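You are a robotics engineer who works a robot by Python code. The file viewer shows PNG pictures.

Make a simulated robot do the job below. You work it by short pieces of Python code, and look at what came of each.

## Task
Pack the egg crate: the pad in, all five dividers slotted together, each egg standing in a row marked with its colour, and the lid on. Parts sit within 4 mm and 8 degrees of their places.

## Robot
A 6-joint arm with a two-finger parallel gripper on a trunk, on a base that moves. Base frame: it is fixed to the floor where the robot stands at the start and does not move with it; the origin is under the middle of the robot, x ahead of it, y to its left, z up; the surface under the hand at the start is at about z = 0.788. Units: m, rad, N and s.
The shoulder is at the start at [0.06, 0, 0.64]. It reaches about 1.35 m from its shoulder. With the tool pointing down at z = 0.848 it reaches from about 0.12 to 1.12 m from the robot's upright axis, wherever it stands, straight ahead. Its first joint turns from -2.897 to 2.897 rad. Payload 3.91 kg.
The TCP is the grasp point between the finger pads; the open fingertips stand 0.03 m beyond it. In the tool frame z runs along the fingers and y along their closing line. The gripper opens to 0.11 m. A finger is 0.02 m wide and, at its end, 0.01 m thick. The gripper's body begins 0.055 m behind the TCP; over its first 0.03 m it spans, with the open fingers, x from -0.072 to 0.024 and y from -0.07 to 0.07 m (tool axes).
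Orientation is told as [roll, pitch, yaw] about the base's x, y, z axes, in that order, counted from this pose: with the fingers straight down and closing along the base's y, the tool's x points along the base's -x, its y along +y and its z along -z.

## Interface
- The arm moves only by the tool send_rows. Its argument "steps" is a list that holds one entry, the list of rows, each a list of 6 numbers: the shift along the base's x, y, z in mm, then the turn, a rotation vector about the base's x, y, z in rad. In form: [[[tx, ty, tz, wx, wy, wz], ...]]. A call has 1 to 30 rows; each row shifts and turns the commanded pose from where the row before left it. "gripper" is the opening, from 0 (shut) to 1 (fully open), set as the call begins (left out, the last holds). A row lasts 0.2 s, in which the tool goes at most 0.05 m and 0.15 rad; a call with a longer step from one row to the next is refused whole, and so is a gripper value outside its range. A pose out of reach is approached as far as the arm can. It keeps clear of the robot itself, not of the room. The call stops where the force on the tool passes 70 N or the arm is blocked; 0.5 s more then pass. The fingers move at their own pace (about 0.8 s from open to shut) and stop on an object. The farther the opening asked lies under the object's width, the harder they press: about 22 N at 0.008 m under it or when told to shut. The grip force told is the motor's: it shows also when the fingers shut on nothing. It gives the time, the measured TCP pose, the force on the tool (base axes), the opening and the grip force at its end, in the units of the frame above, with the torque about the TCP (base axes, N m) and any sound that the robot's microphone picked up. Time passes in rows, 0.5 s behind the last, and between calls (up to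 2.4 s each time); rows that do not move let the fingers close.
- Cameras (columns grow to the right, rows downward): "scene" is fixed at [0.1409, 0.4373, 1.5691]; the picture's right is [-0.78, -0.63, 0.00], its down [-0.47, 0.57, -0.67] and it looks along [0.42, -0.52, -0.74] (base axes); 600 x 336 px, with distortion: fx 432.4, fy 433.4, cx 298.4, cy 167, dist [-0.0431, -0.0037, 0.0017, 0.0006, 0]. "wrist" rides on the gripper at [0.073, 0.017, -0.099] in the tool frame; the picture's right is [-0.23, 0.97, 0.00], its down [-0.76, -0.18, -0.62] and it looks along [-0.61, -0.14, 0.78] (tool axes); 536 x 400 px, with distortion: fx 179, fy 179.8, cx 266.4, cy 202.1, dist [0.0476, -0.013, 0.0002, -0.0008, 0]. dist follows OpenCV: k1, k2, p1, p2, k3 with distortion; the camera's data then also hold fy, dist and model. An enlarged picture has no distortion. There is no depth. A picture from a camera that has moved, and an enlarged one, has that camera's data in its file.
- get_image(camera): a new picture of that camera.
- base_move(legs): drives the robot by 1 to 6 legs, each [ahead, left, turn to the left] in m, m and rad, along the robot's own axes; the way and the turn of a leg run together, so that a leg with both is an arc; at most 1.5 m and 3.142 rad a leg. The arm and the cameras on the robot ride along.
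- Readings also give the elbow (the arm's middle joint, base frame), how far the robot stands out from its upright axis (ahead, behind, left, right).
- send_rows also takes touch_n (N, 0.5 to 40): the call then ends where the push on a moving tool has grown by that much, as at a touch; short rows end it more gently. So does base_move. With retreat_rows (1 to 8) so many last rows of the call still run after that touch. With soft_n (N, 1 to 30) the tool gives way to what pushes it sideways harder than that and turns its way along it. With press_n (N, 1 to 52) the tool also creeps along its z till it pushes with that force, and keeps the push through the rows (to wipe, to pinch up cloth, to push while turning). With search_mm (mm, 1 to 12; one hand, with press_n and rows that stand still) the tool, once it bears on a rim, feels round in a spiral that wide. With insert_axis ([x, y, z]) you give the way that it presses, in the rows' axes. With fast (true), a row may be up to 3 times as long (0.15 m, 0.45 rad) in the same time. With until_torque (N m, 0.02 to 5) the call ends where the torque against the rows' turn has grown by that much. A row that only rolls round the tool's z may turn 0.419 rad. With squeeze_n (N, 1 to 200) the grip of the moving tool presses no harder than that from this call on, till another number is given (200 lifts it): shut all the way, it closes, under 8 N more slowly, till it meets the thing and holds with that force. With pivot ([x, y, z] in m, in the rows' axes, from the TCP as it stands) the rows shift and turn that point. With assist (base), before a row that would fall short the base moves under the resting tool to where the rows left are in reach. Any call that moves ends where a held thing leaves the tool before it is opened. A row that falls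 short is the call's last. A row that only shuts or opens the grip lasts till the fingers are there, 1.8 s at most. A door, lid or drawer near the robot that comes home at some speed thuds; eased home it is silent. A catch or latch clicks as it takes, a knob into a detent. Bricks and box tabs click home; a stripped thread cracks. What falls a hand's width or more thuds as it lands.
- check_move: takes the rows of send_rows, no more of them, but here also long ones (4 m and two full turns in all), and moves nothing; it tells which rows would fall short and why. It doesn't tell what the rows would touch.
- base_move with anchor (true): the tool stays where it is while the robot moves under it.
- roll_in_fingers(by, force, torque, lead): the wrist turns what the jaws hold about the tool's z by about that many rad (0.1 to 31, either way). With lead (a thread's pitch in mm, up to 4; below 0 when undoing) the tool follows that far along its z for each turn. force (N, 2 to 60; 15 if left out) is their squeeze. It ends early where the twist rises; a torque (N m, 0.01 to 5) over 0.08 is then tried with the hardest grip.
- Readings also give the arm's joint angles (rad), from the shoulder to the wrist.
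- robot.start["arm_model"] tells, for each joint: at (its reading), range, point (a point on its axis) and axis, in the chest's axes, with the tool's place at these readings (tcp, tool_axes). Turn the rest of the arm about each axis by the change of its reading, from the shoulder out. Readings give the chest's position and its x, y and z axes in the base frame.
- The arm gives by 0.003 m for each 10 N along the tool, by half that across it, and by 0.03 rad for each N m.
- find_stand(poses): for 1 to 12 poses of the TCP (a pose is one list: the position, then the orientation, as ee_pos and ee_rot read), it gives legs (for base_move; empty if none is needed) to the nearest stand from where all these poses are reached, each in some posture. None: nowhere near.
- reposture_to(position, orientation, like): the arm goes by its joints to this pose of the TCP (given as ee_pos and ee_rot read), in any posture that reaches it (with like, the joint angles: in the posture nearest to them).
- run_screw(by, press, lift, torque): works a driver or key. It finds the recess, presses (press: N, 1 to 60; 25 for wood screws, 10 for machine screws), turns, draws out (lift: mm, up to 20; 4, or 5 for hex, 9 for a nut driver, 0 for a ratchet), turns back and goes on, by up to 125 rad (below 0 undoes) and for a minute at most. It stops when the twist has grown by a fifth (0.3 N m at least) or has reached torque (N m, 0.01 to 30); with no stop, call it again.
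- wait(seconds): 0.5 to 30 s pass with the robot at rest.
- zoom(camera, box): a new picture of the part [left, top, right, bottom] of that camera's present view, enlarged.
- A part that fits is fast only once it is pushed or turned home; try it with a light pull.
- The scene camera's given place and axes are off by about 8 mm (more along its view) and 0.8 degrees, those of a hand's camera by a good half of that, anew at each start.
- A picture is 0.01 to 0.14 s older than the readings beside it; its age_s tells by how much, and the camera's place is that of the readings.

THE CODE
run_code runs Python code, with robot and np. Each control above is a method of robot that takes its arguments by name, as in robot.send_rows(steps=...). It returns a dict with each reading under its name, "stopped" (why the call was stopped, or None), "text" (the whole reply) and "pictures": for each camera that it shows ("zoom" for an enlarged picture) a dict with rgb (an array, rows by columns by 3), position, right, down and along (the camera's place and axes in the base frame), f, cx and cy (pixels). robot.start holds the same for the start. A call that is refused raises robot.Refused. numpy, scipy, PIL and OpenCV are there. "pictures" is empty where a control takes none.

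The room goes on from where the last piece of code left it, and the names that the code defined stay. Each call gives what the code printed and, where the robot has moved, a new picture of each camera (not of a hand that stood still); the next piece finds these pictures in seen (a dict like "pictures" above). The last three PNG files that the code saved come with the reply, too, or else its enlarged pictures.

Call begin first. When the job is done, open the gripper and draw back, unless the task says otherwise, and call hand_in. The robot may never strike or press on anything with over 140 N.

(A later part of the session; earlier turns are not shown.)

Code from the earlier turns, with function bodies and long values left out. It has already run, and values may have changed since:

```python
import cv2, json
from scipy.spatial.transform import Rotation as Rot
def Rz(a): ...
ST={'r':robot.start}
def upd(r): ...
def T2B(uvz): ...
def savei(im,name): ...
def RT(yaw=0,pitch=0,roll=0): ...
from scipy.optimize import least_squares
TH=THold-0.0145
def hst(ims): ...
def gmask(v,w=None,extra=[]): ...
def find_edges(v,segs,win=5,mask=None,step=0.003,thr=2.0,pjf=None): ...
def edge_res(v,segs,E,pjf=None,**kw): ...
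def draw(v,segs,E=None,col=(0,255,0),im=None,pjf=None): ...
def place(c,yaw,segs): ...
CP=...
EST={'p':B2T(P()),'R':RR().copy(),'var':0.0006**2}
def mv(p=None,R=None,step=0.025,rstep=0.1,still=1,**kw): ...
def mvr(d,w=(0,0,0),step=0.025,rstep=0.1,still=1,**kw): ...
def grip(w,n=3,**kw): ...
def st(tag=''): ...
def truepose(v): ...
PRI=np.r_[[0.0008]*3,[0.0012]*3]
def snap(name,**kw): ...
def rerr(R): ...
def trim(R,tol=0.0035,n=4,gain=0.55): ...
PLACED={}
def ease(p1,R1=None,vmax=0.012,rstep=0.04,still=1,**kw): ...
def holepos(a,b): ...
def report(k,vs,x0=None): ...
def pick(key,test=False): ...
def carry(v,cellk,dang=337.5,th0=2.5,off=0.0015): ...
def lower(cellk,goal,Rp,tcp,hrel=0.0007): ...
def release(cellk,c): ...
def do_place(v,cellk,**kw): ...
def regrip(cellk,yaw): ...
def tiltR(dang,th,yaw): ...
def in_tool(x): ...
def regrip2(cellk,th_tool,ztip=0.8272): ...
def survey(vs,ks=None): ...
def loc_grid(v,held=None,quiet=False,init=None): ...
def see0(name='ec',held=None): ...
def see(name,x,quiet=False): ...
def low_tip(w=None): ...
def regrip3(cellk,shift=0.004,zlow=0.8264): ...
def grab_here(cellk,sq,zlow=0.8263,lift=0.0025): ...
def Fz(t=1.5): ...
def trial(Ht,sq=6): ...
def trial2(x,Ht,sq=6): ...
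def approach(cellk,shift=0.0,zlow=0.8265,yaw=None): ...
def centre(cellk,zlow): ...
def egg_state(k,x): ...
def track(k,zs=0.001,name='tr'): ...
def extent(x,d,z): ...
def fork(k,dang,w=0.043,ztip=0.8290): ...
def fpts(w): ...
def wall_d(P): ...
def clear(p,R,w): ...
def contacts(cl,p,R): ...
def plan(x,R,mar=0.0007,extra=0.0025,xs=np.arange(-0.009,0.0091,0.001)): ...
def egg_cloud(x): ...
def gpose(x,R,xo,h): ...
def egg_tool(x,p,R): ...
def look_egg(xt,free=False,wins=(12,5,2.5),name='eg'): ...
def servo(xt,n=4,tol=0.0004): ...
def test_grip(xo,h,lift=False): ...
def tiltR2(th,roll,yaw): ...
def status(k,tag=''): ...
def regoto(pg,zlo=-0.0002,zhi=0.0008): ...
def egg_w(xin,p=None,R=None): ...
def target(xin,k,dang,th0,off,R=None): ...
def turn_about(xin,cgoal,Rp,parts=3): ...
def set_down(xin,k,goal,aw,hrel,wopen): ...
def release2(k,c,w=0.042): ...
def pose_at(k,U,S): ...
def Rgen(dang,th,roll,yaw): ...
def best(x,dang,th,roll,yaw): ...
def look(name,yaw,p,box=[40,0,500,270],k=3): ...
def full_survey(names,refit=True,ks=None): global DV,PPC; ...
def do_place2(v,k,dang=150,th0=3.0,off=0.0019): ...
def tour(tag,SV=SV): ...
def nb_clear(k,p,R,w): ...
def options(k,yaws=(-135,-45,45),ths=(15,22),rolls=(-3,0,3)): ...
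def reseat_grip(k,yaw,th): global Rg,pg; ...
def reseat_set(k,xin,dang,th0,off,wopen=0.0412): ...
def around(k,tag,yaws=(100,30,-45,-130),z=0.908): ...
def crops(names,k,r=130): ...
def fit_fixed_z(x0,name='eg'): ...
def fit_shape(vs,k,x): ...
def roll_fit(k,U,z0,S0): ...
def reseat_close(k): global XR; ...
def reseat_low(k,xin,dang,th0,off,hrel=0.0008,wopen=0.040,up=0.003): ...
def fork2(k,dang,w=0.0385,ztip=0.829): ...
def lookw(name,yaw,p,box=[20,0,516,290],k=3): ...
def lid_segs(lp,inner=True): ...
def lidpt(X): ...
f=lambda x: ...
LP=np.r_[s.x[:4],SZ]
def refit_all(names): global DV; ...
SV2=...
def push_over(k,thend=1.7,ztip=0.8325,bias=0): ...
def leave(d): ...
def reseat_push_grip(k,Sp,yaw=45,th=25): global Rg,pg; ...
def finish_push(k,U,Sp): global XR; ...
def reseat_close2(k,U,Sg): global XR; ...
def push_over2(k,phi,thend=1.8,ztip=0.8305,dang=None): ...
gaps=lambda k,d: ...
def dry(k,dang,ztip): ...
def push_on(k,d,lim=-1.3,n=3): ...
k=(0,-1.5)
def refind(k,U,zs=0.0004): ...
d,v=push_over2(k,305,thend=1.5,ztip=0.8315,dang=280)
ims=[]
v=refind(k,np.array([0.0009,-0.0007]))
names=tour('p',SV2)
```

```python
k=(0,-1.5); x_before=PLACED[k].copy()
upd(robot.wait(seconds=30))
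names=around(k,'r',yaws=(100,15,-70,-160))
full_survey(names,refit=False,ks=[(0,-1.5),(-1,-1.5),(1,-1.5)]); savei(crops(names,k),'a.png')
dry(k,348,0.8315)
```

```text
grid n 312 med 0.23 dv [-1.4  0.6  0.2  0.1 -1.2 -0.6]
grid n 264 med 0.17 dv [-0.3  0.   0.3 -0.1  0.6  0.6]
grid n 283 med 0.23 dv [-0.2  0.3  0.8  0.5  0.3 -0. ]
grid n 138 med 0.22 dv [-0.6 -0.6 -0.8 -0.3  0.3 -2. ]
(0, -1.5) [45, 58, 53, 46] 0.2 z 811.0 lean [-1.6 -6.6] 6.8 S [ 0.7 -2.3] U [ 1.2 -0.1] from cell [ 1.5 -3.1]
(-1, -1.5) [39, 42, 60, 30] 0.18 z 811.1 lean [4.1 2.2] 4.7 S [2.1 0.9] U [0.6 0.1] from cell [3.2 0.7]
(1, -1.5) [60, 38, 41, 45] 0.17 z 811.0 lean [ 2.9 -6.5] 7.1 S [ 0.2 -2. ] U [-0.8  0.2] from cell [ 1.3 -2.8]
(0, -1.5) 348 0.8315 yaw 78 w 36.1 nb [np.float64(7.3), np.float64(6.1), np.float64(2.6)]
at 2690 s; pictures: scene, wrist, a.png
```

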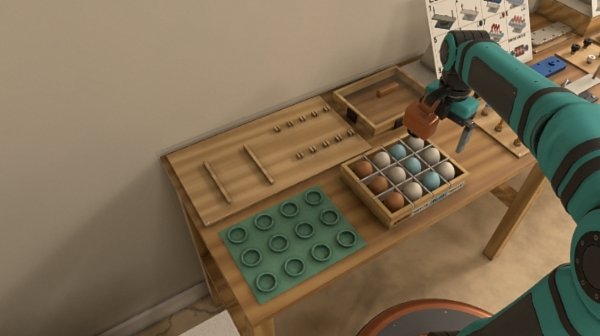

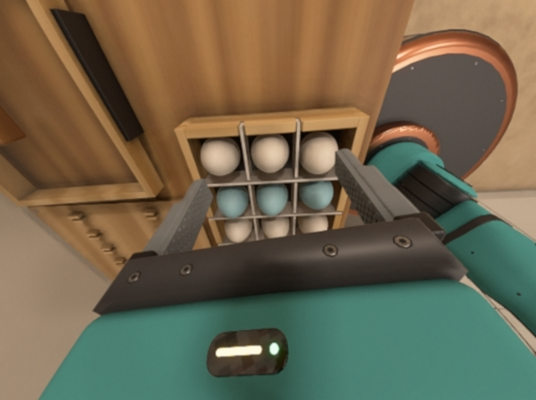

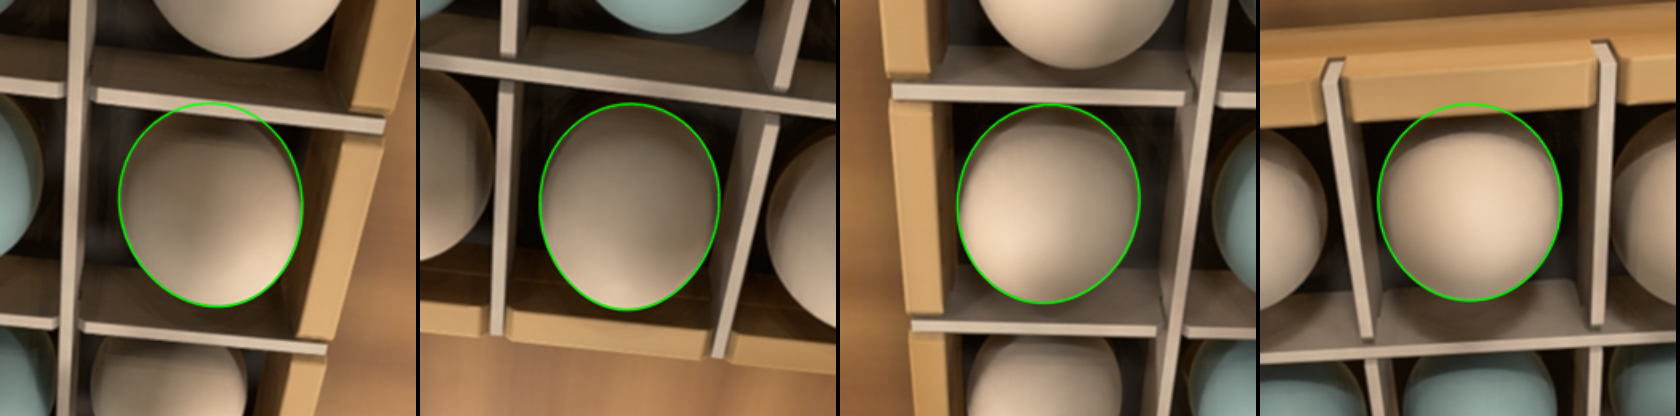

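```python
d,v=push_over2(k,315,thend=3.3,ztip=0.8315,dang=346); savei(v['im'],'a.png'); st()
```

```text
(0, -1.5) dang 346 w 36.1 nb [np.float64(6.9), np.float64(5.7), np.float64(2.3)]
trim [0.  0.  3.2]
 rollfit n 24 med 0.31 S [ 0.7 -2.2] in tool [  3.6   0.6 -50.7] [-0.1 -6.5]
  w 0.036 gap 0.8 move [2.9 3.  0.8]
 rollfit n 13 med 0.47 S [ 1.9 -1.3] in tool [  1.    1.6 -50.3] [ 2.6 -3. ]
  n [27] med 0.12 S [ 0.8 -2.6] U [ 1.4 -0.7] lean [-1.9 -5.6] z 811.2 tool [ 3.5 -3. ] low 831.2 F [0.1 0.  0.1]
 est [ 440.6 -196.4  861.3] meas [ 441.6 -196.   860.8] rpyT [   1.    2. 1330.] F [0.1 0.  0.1] Tq [ 0.02 -0.02 -0.02] w 0.036 ff 0.0
at 2698 s; pictures: scene, wrist, a.png
```

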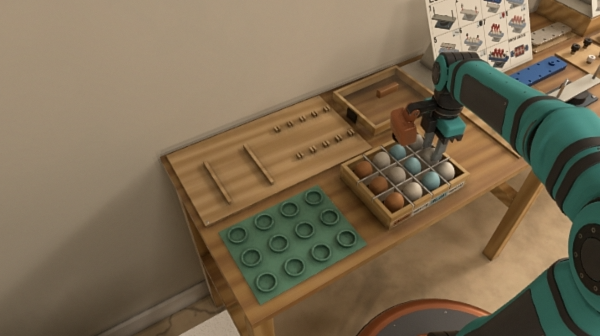

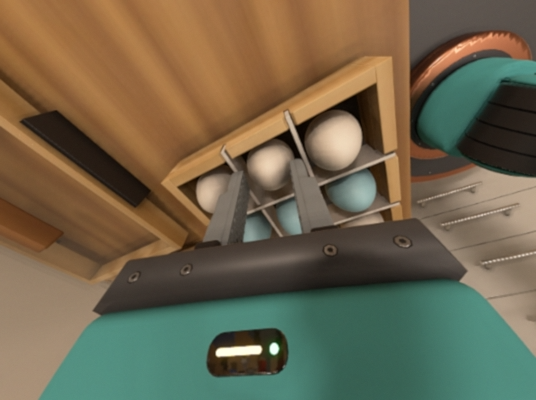

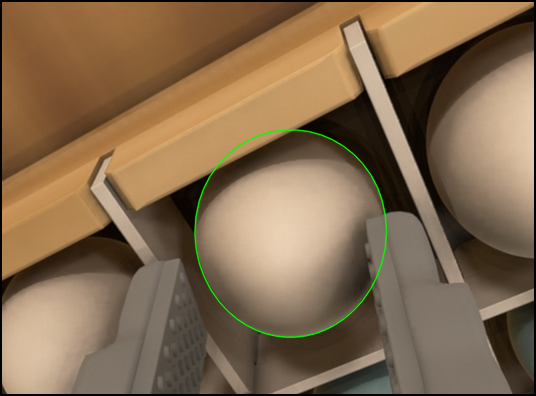

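```python
def gap_(k,d):
    x=PLACED[k]; w=ST['r']['grip_width']; zt=EST['p'][2]-0.0308; X,N,_=egg_cloud(x); ok=X[:,2]>=zt; P0=X[ok][np.argmin(X[ok,:2]@d)]; P1=X[ok][np.argmax(X[ok,:2]@d)]; n_=np.array([-d[1],d[0]])
    print('   gap back',round((P0[:2]@d-(EST['p'][:2]@d-w/2))*1000,1),'front',round((EST['p'][:2]@d+w/2-P1[:2]@d)*1000,1),'side',round((P0[:2]-EST['p'][:2])@n_*1000,1))
gap_(k,d); ims=[]
for i in range(3):
    r_=mvr(np.r_[d*0.001+[0,0.0003],0.0003],step=0.0007,still=2,touch_n=1.5); v=track(k,zs=0.0004); ims.append(v['im']); gap_(k,d)
    S,U,lv=egg_state(k,PLACED[k])
    if r_['stopped'] or S[0]>0.0019: break
savei(hst(ims),'a.png'); st()
```

```text
gap back -1.7 front 4.0 side -2.1
  n [32] med 0.21 S [ 1.  -2.5] U [ 1.5 -1.2] lean [-1.7 -4. ] z 810.6 tool [ 5.  -2.4] low 832.1 F [-0.1  0.3  0.2]
   gap back -2.0 front 6.0 side -3.0
  n [32] med 0.2 S [ 1.  -2.4] U [ 1.6 -1.1] lean [-1.6 -4. ] z 810.7 tool [ 5.1 -2.1] low 832.1 F [ 0.1 -0.  -0.4]
   gap back -2.2 front 5.9 side -2.6
  n [33] med 0.22 S [ 1.3 -2.2] U [ 1.1 -1.4] lean [ 0.6 -2.2] z 810.6 tool [ 6.6 -2.3] low 833.4 F [-0.3  0.3  0.1]
   gap back -2.2 front 7.5 side -2.1
 est [ 443.7 -195.7  863.5] meas [ 442.5 -196.2  862.5] rpyT [   1.    2. 1330.] F [-0.3  0.3  0.1] Tq [ 0.   -0.01  0.02] w 0.036 ff 0.0
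at 2702 s; pictures: scene, wrist, a.png
```

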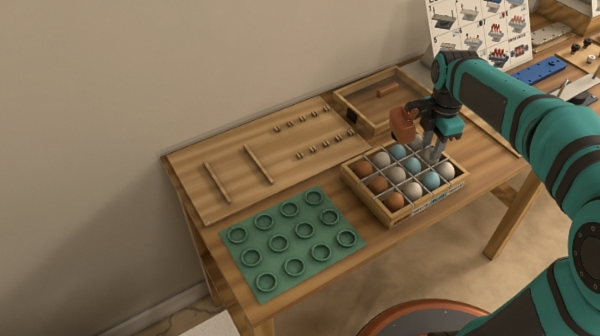

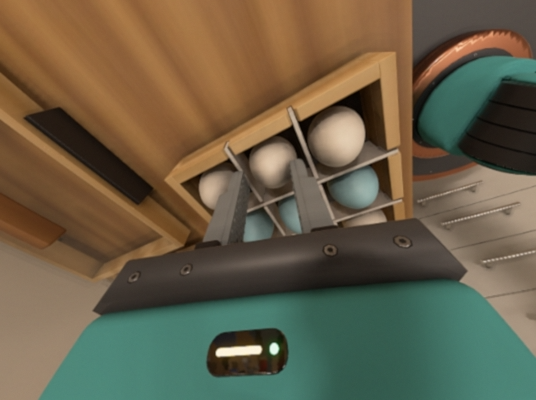

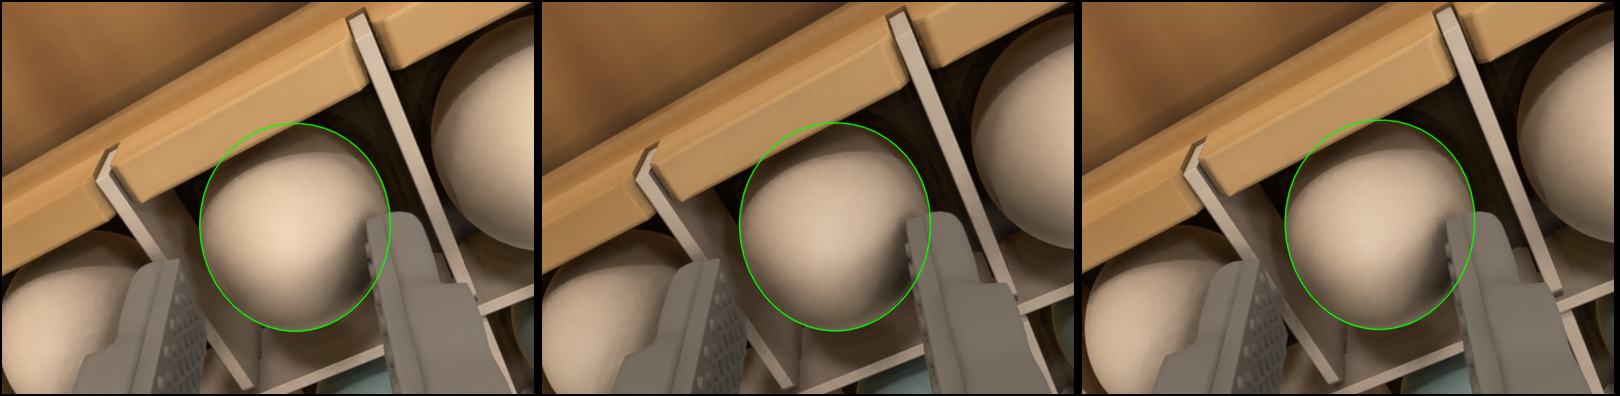

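```python
ims=[]
for i in range(4):
    nb=nb_clear(k,EST['p']+np.r_[d*0.001,0.0003],EST['R'],ST['r']['grip_width']); print('nb',round(nb*1000,1))
    if nb<0.0008: break
    r_=mvr(np.r_[d*0.001+[0,0.0002],0.0003],step=0.0007,still=2,touch_n=1.5); v=track(k,zs=0.0004); ims.append(cv2.resize(v['im'],None,fx=0.8,fy=0.8)); gap_(k,d)
    S,U,lv=egg_state(k,PLACED[k])
    if r_['stopped'] or np.degrees(lv[0])>3.2: break
savei(hst(ims),'a.png'); st()
```

```text
nb 4.1
  n [34] med 0.19 S [ 1.5 -2.1] U [ 0.9 -1.3] lean [ 1.8 -2.3] z 810.6 tool [ 7.3 -2.3] low 833.5 F [-0.8  0.7  1.2]
   gap back -2.2 front 7.8 side -2.1
nb 3.5
   >> stopped in row 4 the force on the tool changed by as much as was asked; the commanded pose now lies on the row's line, as far along as the tool got
STOP stopped in row 4: the force on the tool changed by as much as was asked; the commanded pose now lies on the row's line, as far along as the tool got
  n [34] med 0.19 S [ 2.1 -2. ] U [ 1.2 -1.4] lean [ 2.5 -1.9] z 810.6 tool [ 8.3 -1.9] low 833.6 F [-0.6  0.9  2.1]
   gap back -2.4 front 7.8 side -2.2
 est [ 445.4 -195.3  863.7] meas [ 445.6 -196.   863.9] rpyT [   4.    2. 1329.] F [-0.6  0.9  2.1] Tq [0.02 0.03 0.  ] w 0.036 ff 0.4
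at 2704 s; pictures: scene, wrist, a.png
```

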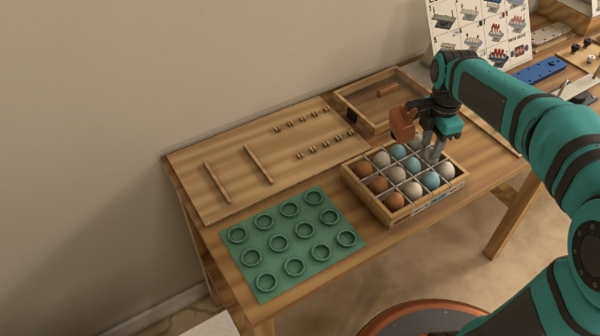

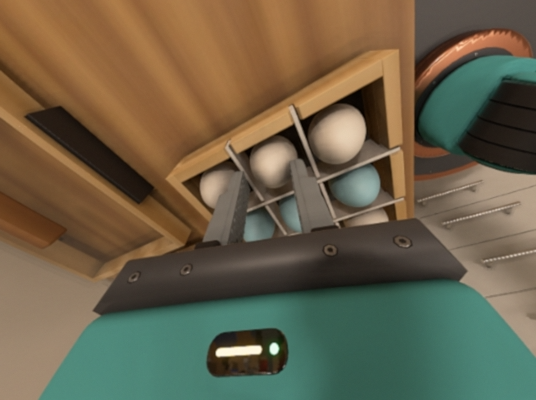

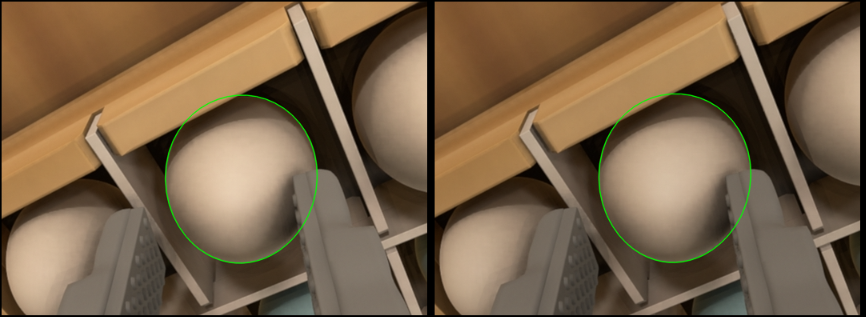

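```python
leave(d); upd(robot.wait(seconds=2))
names=tour('p',SV2)
refit_all(names)
savei(full_survey(names,refit=False),'sv.png')
```

```text
rim p0 201 0.04 [-0.4 -0.6 -0.4 -0.1 -0.   0. ]
  rim p1 192 0.09 [-1.2 -1.3  1.8 -0.7  0.2 -0.5]
  rim p2 231 0.15 [-0.5 -0.1  0.2 -0.5  2.1  0.7]
  rim p3 240 0.11 [0.5 0.4 0.4 0.6 0.3 1. ]
  rim p4 213 0.17 [ 0.1  0.1 -0.2 -0.4  0.2 -0.3]
  rim p5 190 0.06 [ 0.3  0.4  1.  -0.4 -0.4 -0.1]
  rim p6 239 0.2 [-0.3 -1.2  1.   1.7 -1.3 -1.1]
  rim p7 245 0.11 [ 1.1 -0.3  0.6 -2.4 -0.8 -0.8]
  L 752 0.25 shift 0.14 in crate [-27.9   0.   -0.5] yaw 5.1
  L 712 0.24 shift 0.15 in crate [28.   0.  -0.5] yaw 3.5
  S 506 0.25 shift -0.3 in crate [  0.  -55.6  -0.5] yaw 3.2
  S 584 0.36 shift -0.28 in crate [ 0.  -0.2 -0.5] yaw 3.6
  S 441 0.27 shift -0.27 in crate [ 0.  55.6 -0.5] yaw 3.5
crate moved [-0.1  0.4  0. ] 0.1
grid n 254 med 0.16 dv [-0.7 -0.7 -0.4  1.4 -1.4  0.2]
grid n 251 med 0.2 dv [-1.1 -1.1  1.8  0.   0.3 -0.3]
grid n 313 med 0.19 dv [-0.6  0.2  0.2 -0.2  1.6  0.7]
grid n 321 med 0.2 dv [0.6 0.8 0.4 0.6 0.5 0.7]
grid n 292 med 0.21 dv [ 0.2  0.4 -0.2 -0.2  0.5 -0.2]
grid n 265 med 0.18 dv [ 0.5  0.9  1.  -0.7  0.1 -0.6]
grid n 316 med 0.2 dv [-0.3 -0.5  1.1  0.5 -1.5 -0.3]
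grid n 298 med 0.22 dv [ 1.  -0.4  0.8 -0.5 -1.3 -0.8]
(1, 0.5) [56, 32, 43, 12, 42, 29, 32, 60] 0.21 z 811.1 lean [-1.5 -4. ] 4.3 S [-0.7 -2.1] U [-0.2 -0.7] from cell [ 0.1 -2.7]
(0, 0.5) [60, 39, 60, 53, 58, 38, 51, 59] 0.22 z 811.1 lean [-3.6 -1.6] 3.9 S [-1.8 -1.5] U [-0.6 -1. ] from cell [-1.1 -1.9]
(-1, -0.5) [32, 36, 42, 56, 24, 54, 43, 24] 0.19 z 811.0 lean [-0.3 -5. ] 5.0 S [-0.4 -2.8] U [-0.3 -1.1] from cell [ 0.5 -3.5]
(-1, 0.5) [60, 28, 51, 27, 60, 60, 26, 47] 0.23 z 811.1 lean [-3.6 -2.6] 4.4 S [-2.  -1.6] U [-0.7 -0.8] from cell [-1.3 -2.1]
(-1, 1.5) [19, 11, 56, 13, 60, 0, 33, 47] 0.25 z 811.1 lean [-4.9 -4.9] 6.9 S [-1.5 -2.6] U [ 0.1 -0.9] from cell [-1.  -3.2]
(1, 1.5) [44, 3, 40, 29, 55, 0, 19, 59] 0.23 z 810.8 lean [-5.4 -4.1] 6.8 S [-1.2 -1.9] U [ 0.7 -0.5] from cell [-0.6 -2.5]
(0, 1.5) [43, 10, 54, 44, 60, 0, 44, 60] 0.2 z 810.9 lean [-5.1 -5.3] 7.3 S [-1.6 -2.1] U [ 0.1 -0.3] from cell [-1.1 -2.8]
(-1, -1.5) [0, 54, 24, 60, 25, 37, 42, 4] 0.18 z 811.0 lean [ 6.  -0.6] 6.0 S [ 2.5 -0.1] U [0.5 0.1] from cell [ 3.8 -0.4]
(0, -1.5) [0, 60, 47, 60, 17, 54, 52, 39] 0.19 z 811.1 lean [ 3.1 -3.2] 4.4 S [ 1.9 -1.9] U [ 0.9 -0.8] from cell [ 3.  -2.4]
(1, -1.5) [0, 58, 38, 49, 9, 41, 60, 47] 0.23 z 811.1 lean [ 3.1 -6.6] 7.3 S [ 0.6 -2.1] U [-0.5  0.2] from cell [ 1.7 -2.8]
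(0, -0.5) [46, 51, 51, 60, 40, 60, 56, 34] 0.23 z 811.0 lean [3.6 4.5] 5.7 S [0.9 1.7] U [-0.3  0.2] from cell [2.  1.7]
(1, -0.5) [60, 48, 22, 46, 32, 60, 53, 49] 0.22 z 811.0 lean [-4.   3.1] 5.1 S [-1.2  2.8] U [0.2 1.7] from cell [-0.6  2.7]
at 2733 s; pictures: scene, wrist, sv.png
```

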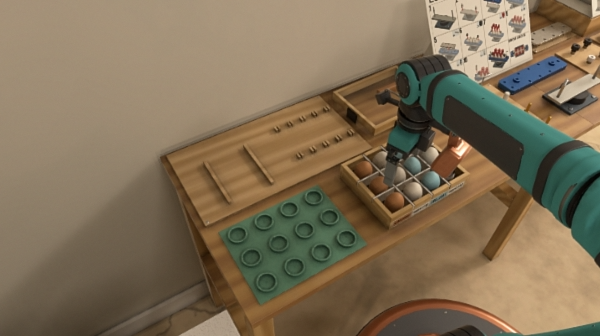

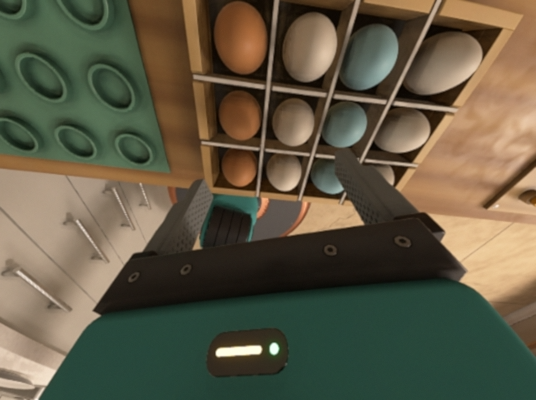

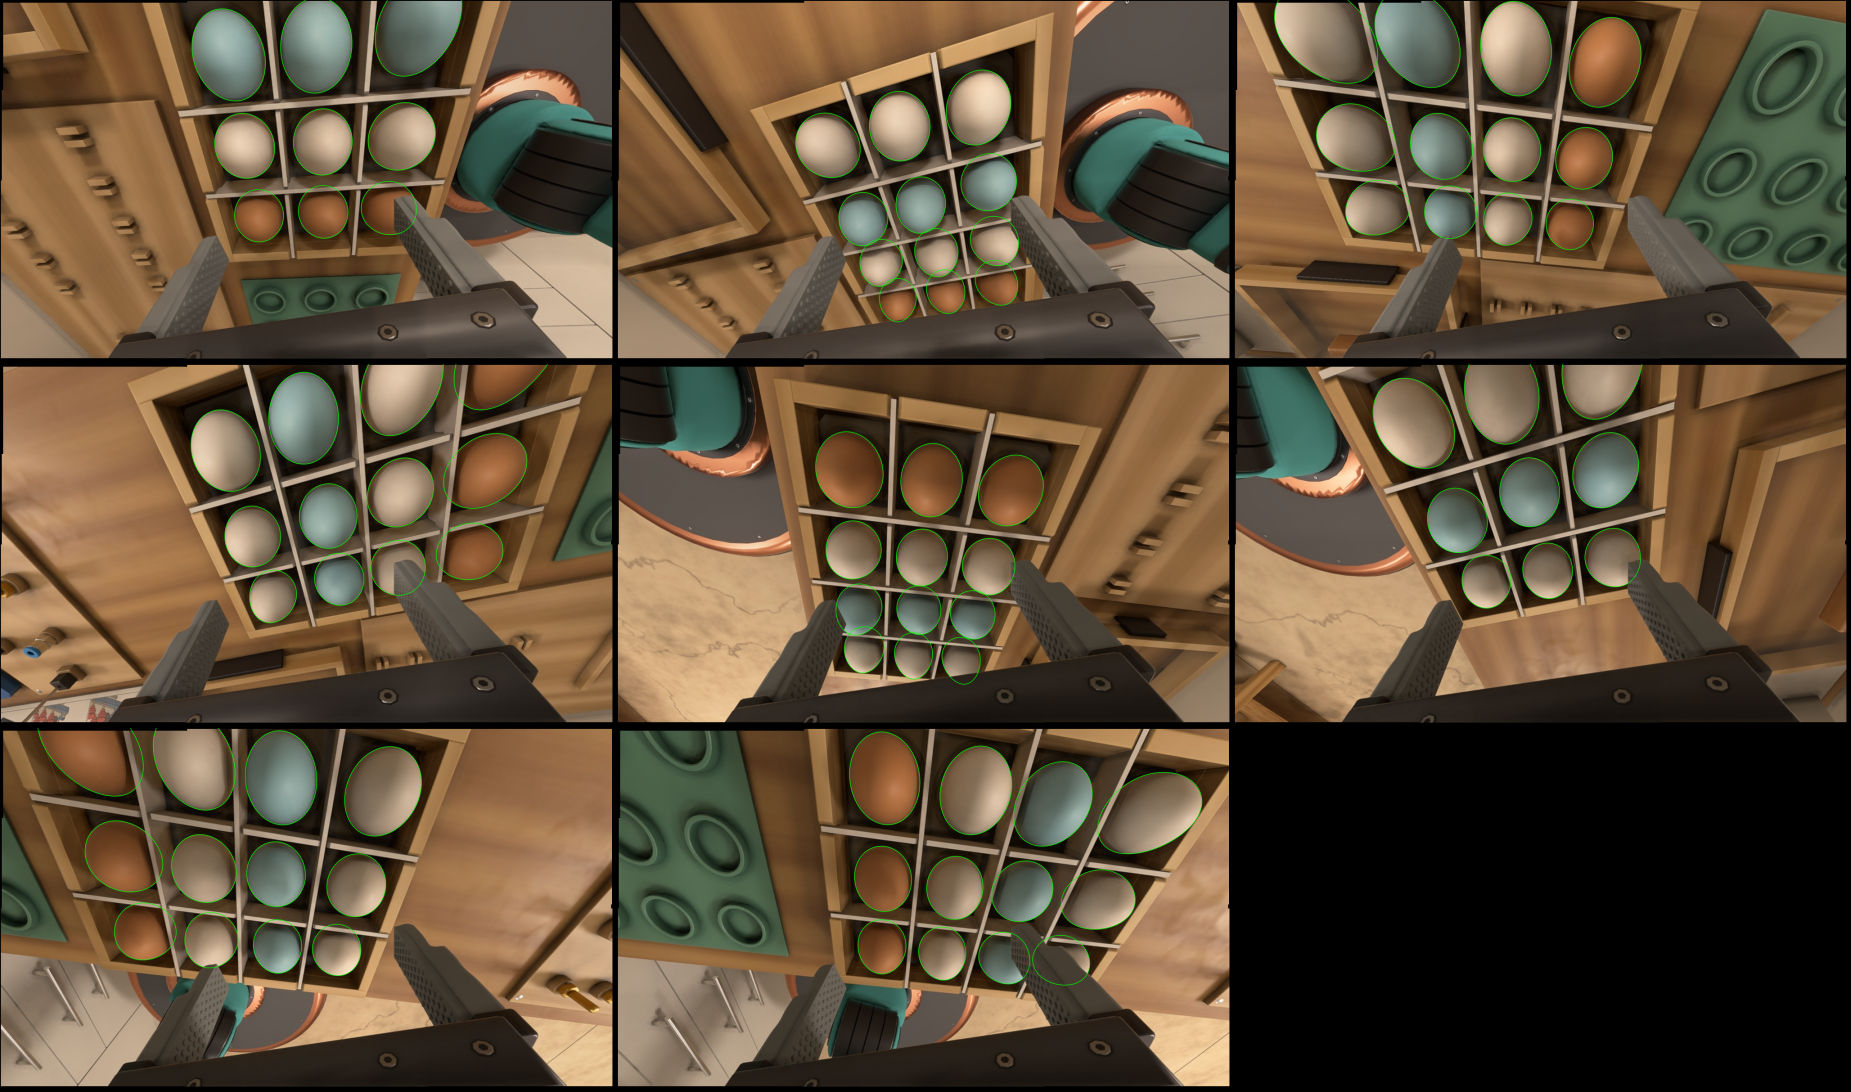

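```python
EGGS_BEFORE={k_:x.copy() for k_,x in PLACED.items()}; CP_BEFORE=CP.copy()
mvr([0,0,0.95-EST['p'][2]],step=0.012); mv(None,RT(-35)); 
yl=90+np.degrees(LP[3]); RL=RT(yl)
mv(None,RL,gripper=0.05/0.11)
print(robot.check_move(steps=[[list(map(float,np.r_[T2B(np.r_[LP[:2],0.95]-EST['p'])*1000,0,0,0])),[0,0,-100.,0,0,0]]])['text'][:400])
mv([LP[0],LP[1],0.95],RL,still=2); mv([LP[0],LP[1],0.905],RL,step=0.012,still=2); trim(RL,tol=0.004,n=3); st()
def loc_lid(v,wins=(10,4,2)):
    v['dv']=np.zeros(6); m=gmask(v); segs=lid_segs(LP)
    for win in wins:
        E=find_edges(v,segs,win=win,mask=m)
        s=least_squares(lambda dv: np.r_[edge_res(v,segs,E,dv=dv)/1.0,dv/PRI],v['dv'],x_scale=0.001,loss='cauchy'); v['dv']=s.x
    v['E']=E; v['segs']=segs
    print('loc_lid n',len(E),'med px',np.median(np.abs(s.fun[:-6])).round(2),'dv',(s.x*1000).round(1))
    return truepose(v)
v=snap('lg0',box=[20,0,516,290],k=3); pr=loc_lid(v); print(pr[0]*1000)
savei(draw(v,v['segs'],v['E']),'a.png')
```

```text
every row is in reach
trim [-0.9 -2.   0.2]
 est [ 687.1 -260.2  905.2] meas [ 686.7 -258.7  905.4] rpyT [  -2.    1. 1605.] F [ 0.1 -0.1 -0.4] Tq [-0.01 -0.01  0.03] w 0.051 ff 0.1
loc_lid n 216 med px 0.19 dv [-0.4 -2.7  0.2  3.6  0.7 -0. ]
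[ 686.9001 -260.0011  905.0376]
at 2749 s; pictures: scene, wrist, a.png
```

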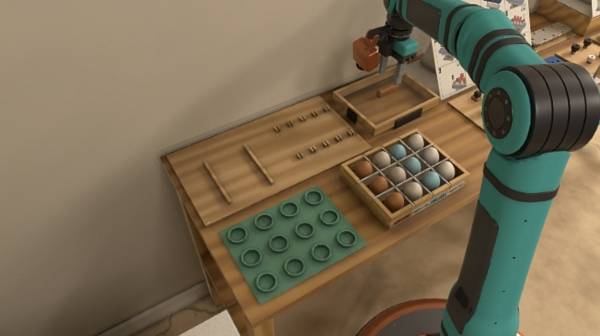

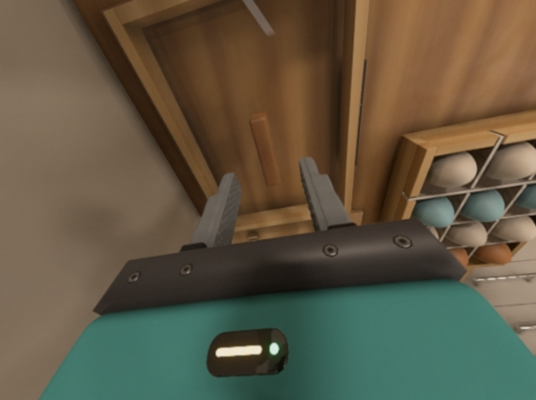

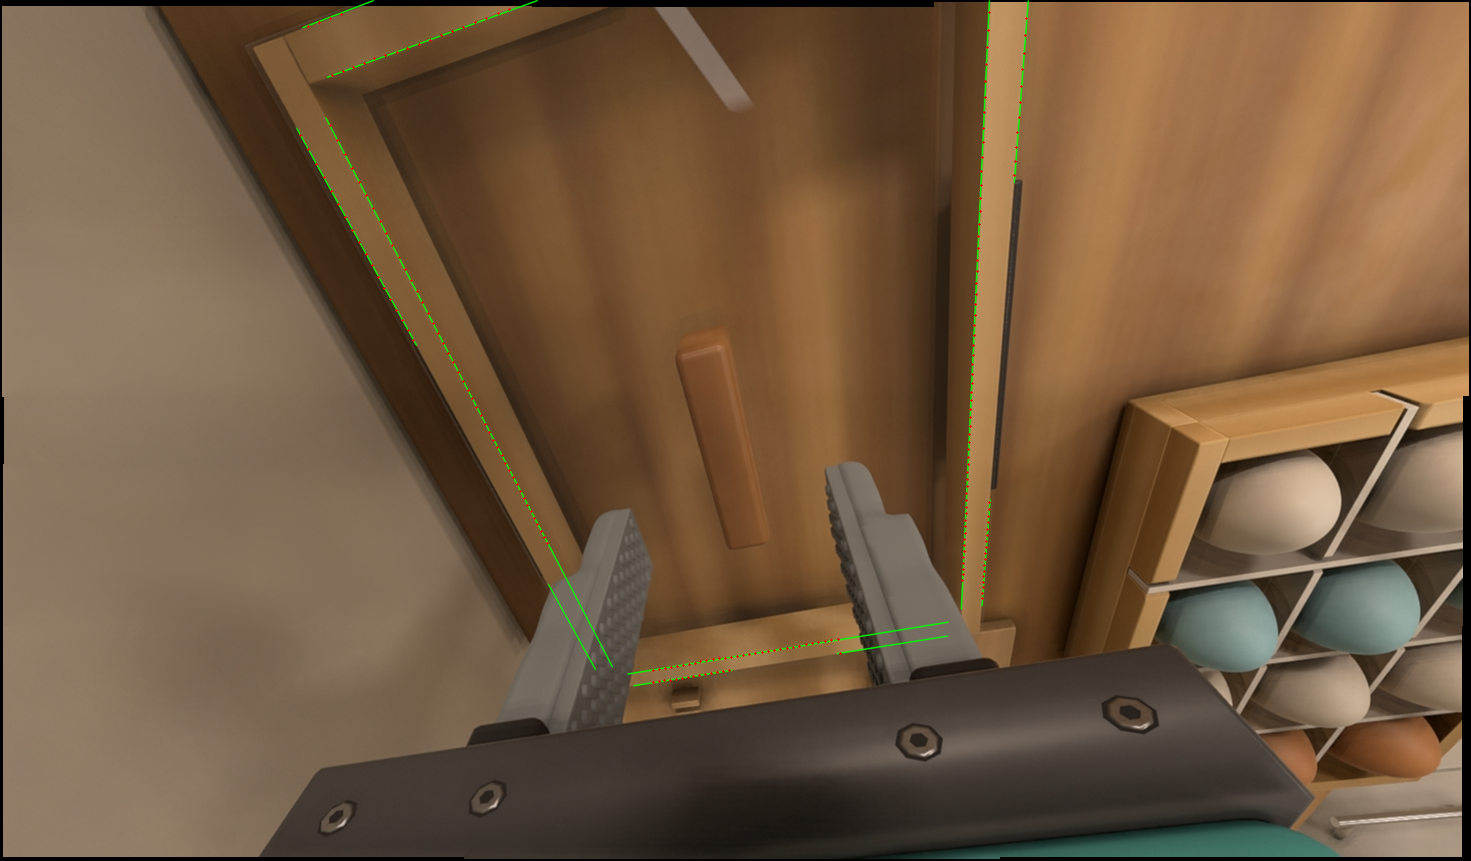

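```python
def seeL(name='lg'):
    v=snap(name,box=[20,0,516,290],k=3); pr=loc_lid(v); EST['p']=pr[0].copy(); EST['R']=pr[1].copy(); EST['var']=0.0003**2; return v
EST['p']=pr[0].copy()
ease([LP[0],LP[1],0.880],vmax=0.008,still=2,gripper=0.036/0.11); v=seeL(); st()
r_=ease([LP[0],LP[1],0.8545],vmax=0.004,still=2,touch_n=2.5); v=seeL(); st()
hs=place(np.r_[LP[:2],0.8415],LP[3],[[[-0.007,-0.034,0],[-0.007,0.034,0]],[[0.007,-0.034,0],[0.007,0.034,0]],[[-0.007,-0.034,0],[0.007,-0.034,0]],[[-0.007,0.034,0],[0.007,0.034,0]]])
savei(draw(v,hs,im=draw(v,v['segs'],v['E']),col=(0,255,255)),'a.png'); print('rerr',rerr(RL)*1000)
```

```text
loc_lid n 172 med px 0.15 dv [-0.1 -1.1 -0.3  1.6  6.7 -0. ]
 est [ 688.4 -262.   880.4] meas [ 688.3 -261.2  879.1] rpyT [   2.    0. 1605.] F [-0.1 -0.2 -0.7] Tq [ 0.02 -0.03  0.02] w 0.036 ff 0.2
loc_lid n 143 med px 0.13 dv [ 0.2 -0.7  0.7  1.6  5.8 -0.7]
 est [ 687.3 -262.1  854.3] meas [ 687.1 -260.8  853.1] rpyT [   2.    0. 1605.] F [ 0.2 -0.2  0.1] Tq [-0.02  0.02  0.02] w 0.036 ff 0.0
rerr [-0.958   6.4227 -1.3454]
at 2753 s; pictures: scene, wrist, a.png
```

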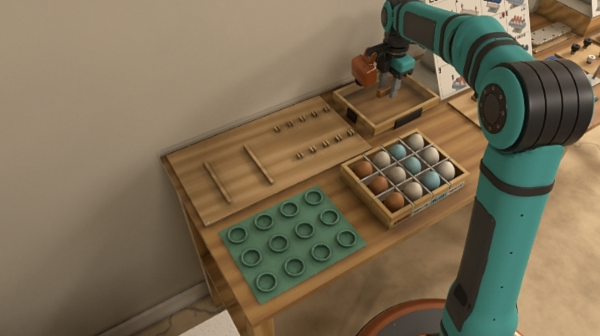

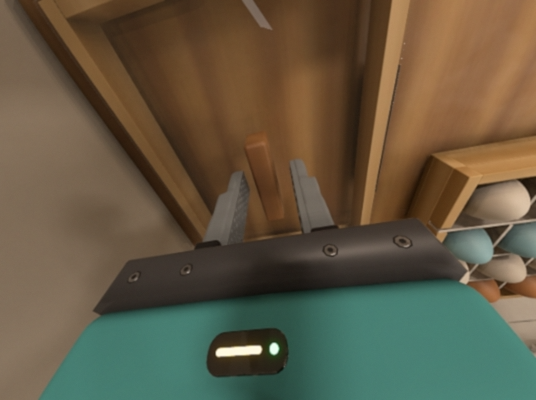

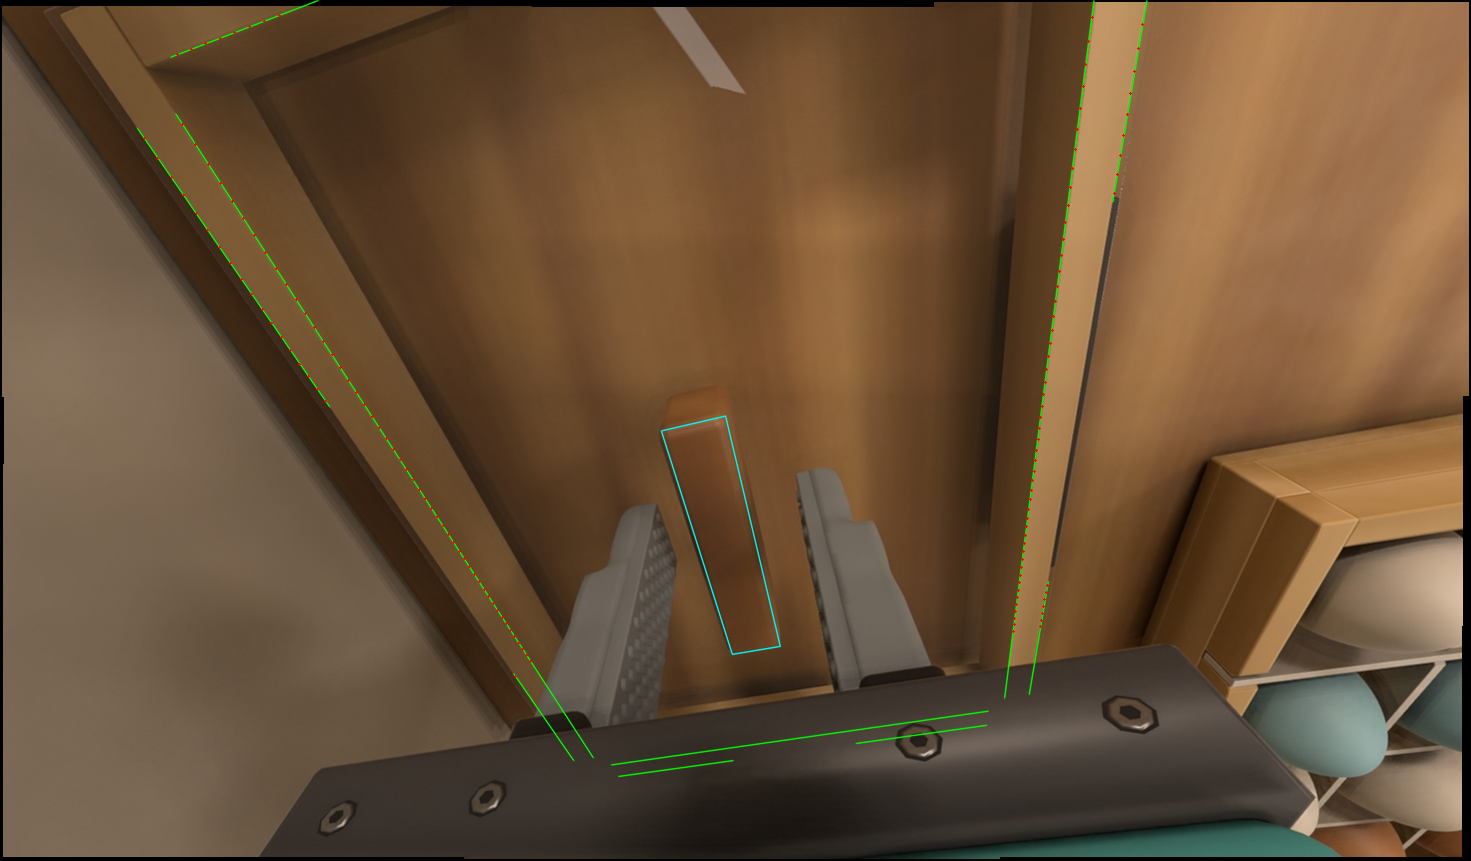

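```python
f0=Fz(1.5); print('free',f0)
grip(0.0,n=8,squeeze_n=30); st('closed'); print(Fz(1))
v=seeL('lg_closed'); pC,RC=EST['p'].copy(),EST['R'].copy()
mvr([0,0,0.006],step=0.0015,still=2); st('lift'); print(Fz(1.5))
mvr([0,0,0.02],step=0.004,still=2); st('lift'); print(Fz(1.5))
v2=snap('lg_up',box=[20,0,516,290],k=3)
savei(hst([cv2.resize(v['rgb'],None,fx=0.6,fy=0.6),cv2.resize(v2['rgb'],None,fx=0.6,fy=0.6)]),'a.png')
```

```text
free [ 0.03 -0.08  0.12]
closed est [ 687.3 -262.1  854.3] meas [ 687.1 -260.6  853.4] rpyT [  -2.    4. 1605.] F [-0.4 -0.2  0.2] Tq [-0.    0.07  0.08] w 0.0157 ff 22.1
[-0.22  0.37 -0.17]
loc_lid n 151 med px 0.1 dv [ 1.  -1.1  0.4  0.1  6.9 -0.7]
lift est [ 688.5 -262.1  860.3] meas [ 687.  -262.5  858.5] rpyT [  -4.    4. 1605.] F [ 0.   0.1 -3.3] Tq [0.   0.02 0.02] w 0.0157 ff 21.0
[-0.09  0.08 -3.09]
lift est [ 688.1 -262.1  880.4] meas [ 686.8 -262.   880.8] rpyT [  -4.    4. 1605.] F [ 0.2 -0.1 -3.2] Tq [ 0.01 -0.01  0.01] w 0.0157 ff 22.5
[ 0.03  0.16 -2.88]
at 2764 s; pictures: scene, wrist, a.png
```

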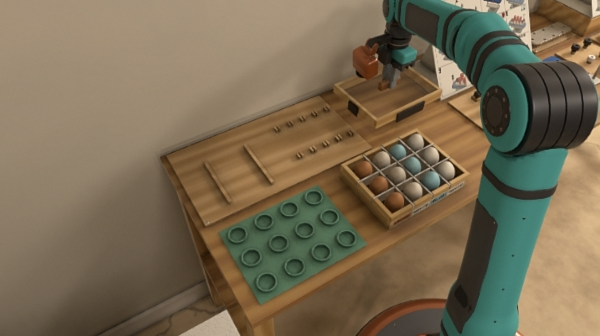

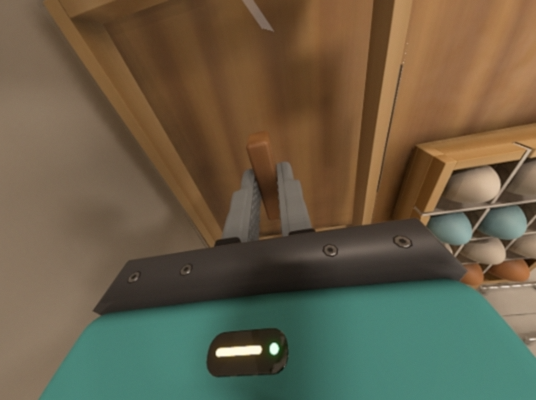

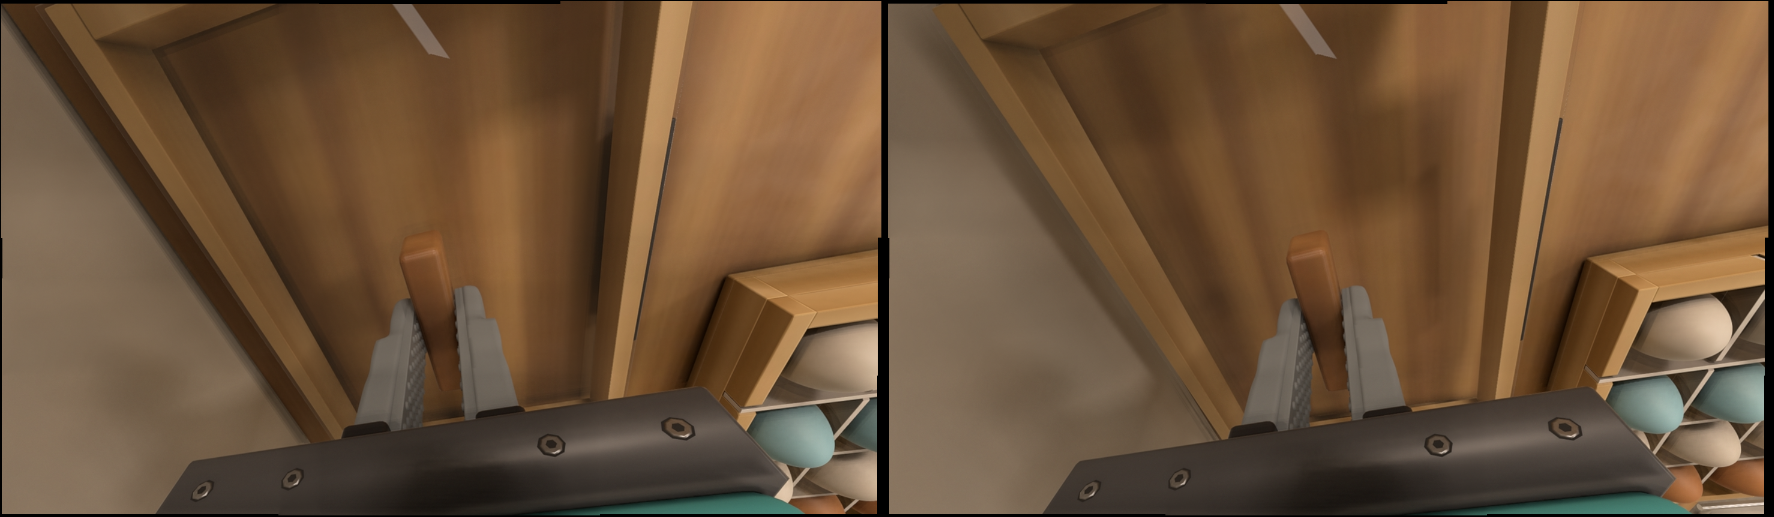

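```python
RT_C=Rz(-TH)@RC
LIT_p=RT_C.T@(LP[:3]-pC); LIT_R=RT_C.T@Rz(LP[3])     # lid frame (top of wooden frame, centre) in the tool frame
print('lid in tool',LIT_p*1000, Rot.from_matrix((Rz(-TH)@RT(90))@LIT_R).as_rotvec()*1000)
def lid_world(p=None,R=None):
    p=EST['p'] if p is None else p; R=Rz(-TH)@(EST['R'] if R is None else R); return p+R@LIT_p,R@LIT_R
def tool_for_lid(c,yaw):
    R=Rz(yaw)@LIT_R.T; return np.array(c)-R@LIT_p,Rz(TH)@R
ZSEAT=CP[2]+0.0258
pS,RS=tool_for_lid([CP[0],CP[1],ZSEAT],CP[3]); print('seat tcp',pS*1000)
ease([EST['p'][0],EST['p'][1],0.955],vmax=0.012,still=1)
ease([pS[0],pS[1],0.955],RS,vmax=0.018,still=3); st()
v=snap('lc0',box=[20,0,516,290],k=3); savei(v['rgb'],'a.png')
```

```text
lid in tool [ 0.1731  0.8056 38.7926] [ 5.0032 -4.2887  0.7784]
seat tcp [ 436.39   -108.82    890.6867]
 est [ 436.5 -108.4  955.8] meas [ 436.5 -108.4  955.8] rpyT [   3.    2. 1584.] F [-0.1  0.1 -2.9] Tq [-0.01  0.02 -0.01] w 0.0157 ff 22.0
at 2772 s; pictures: scene, wrist, a.png
```

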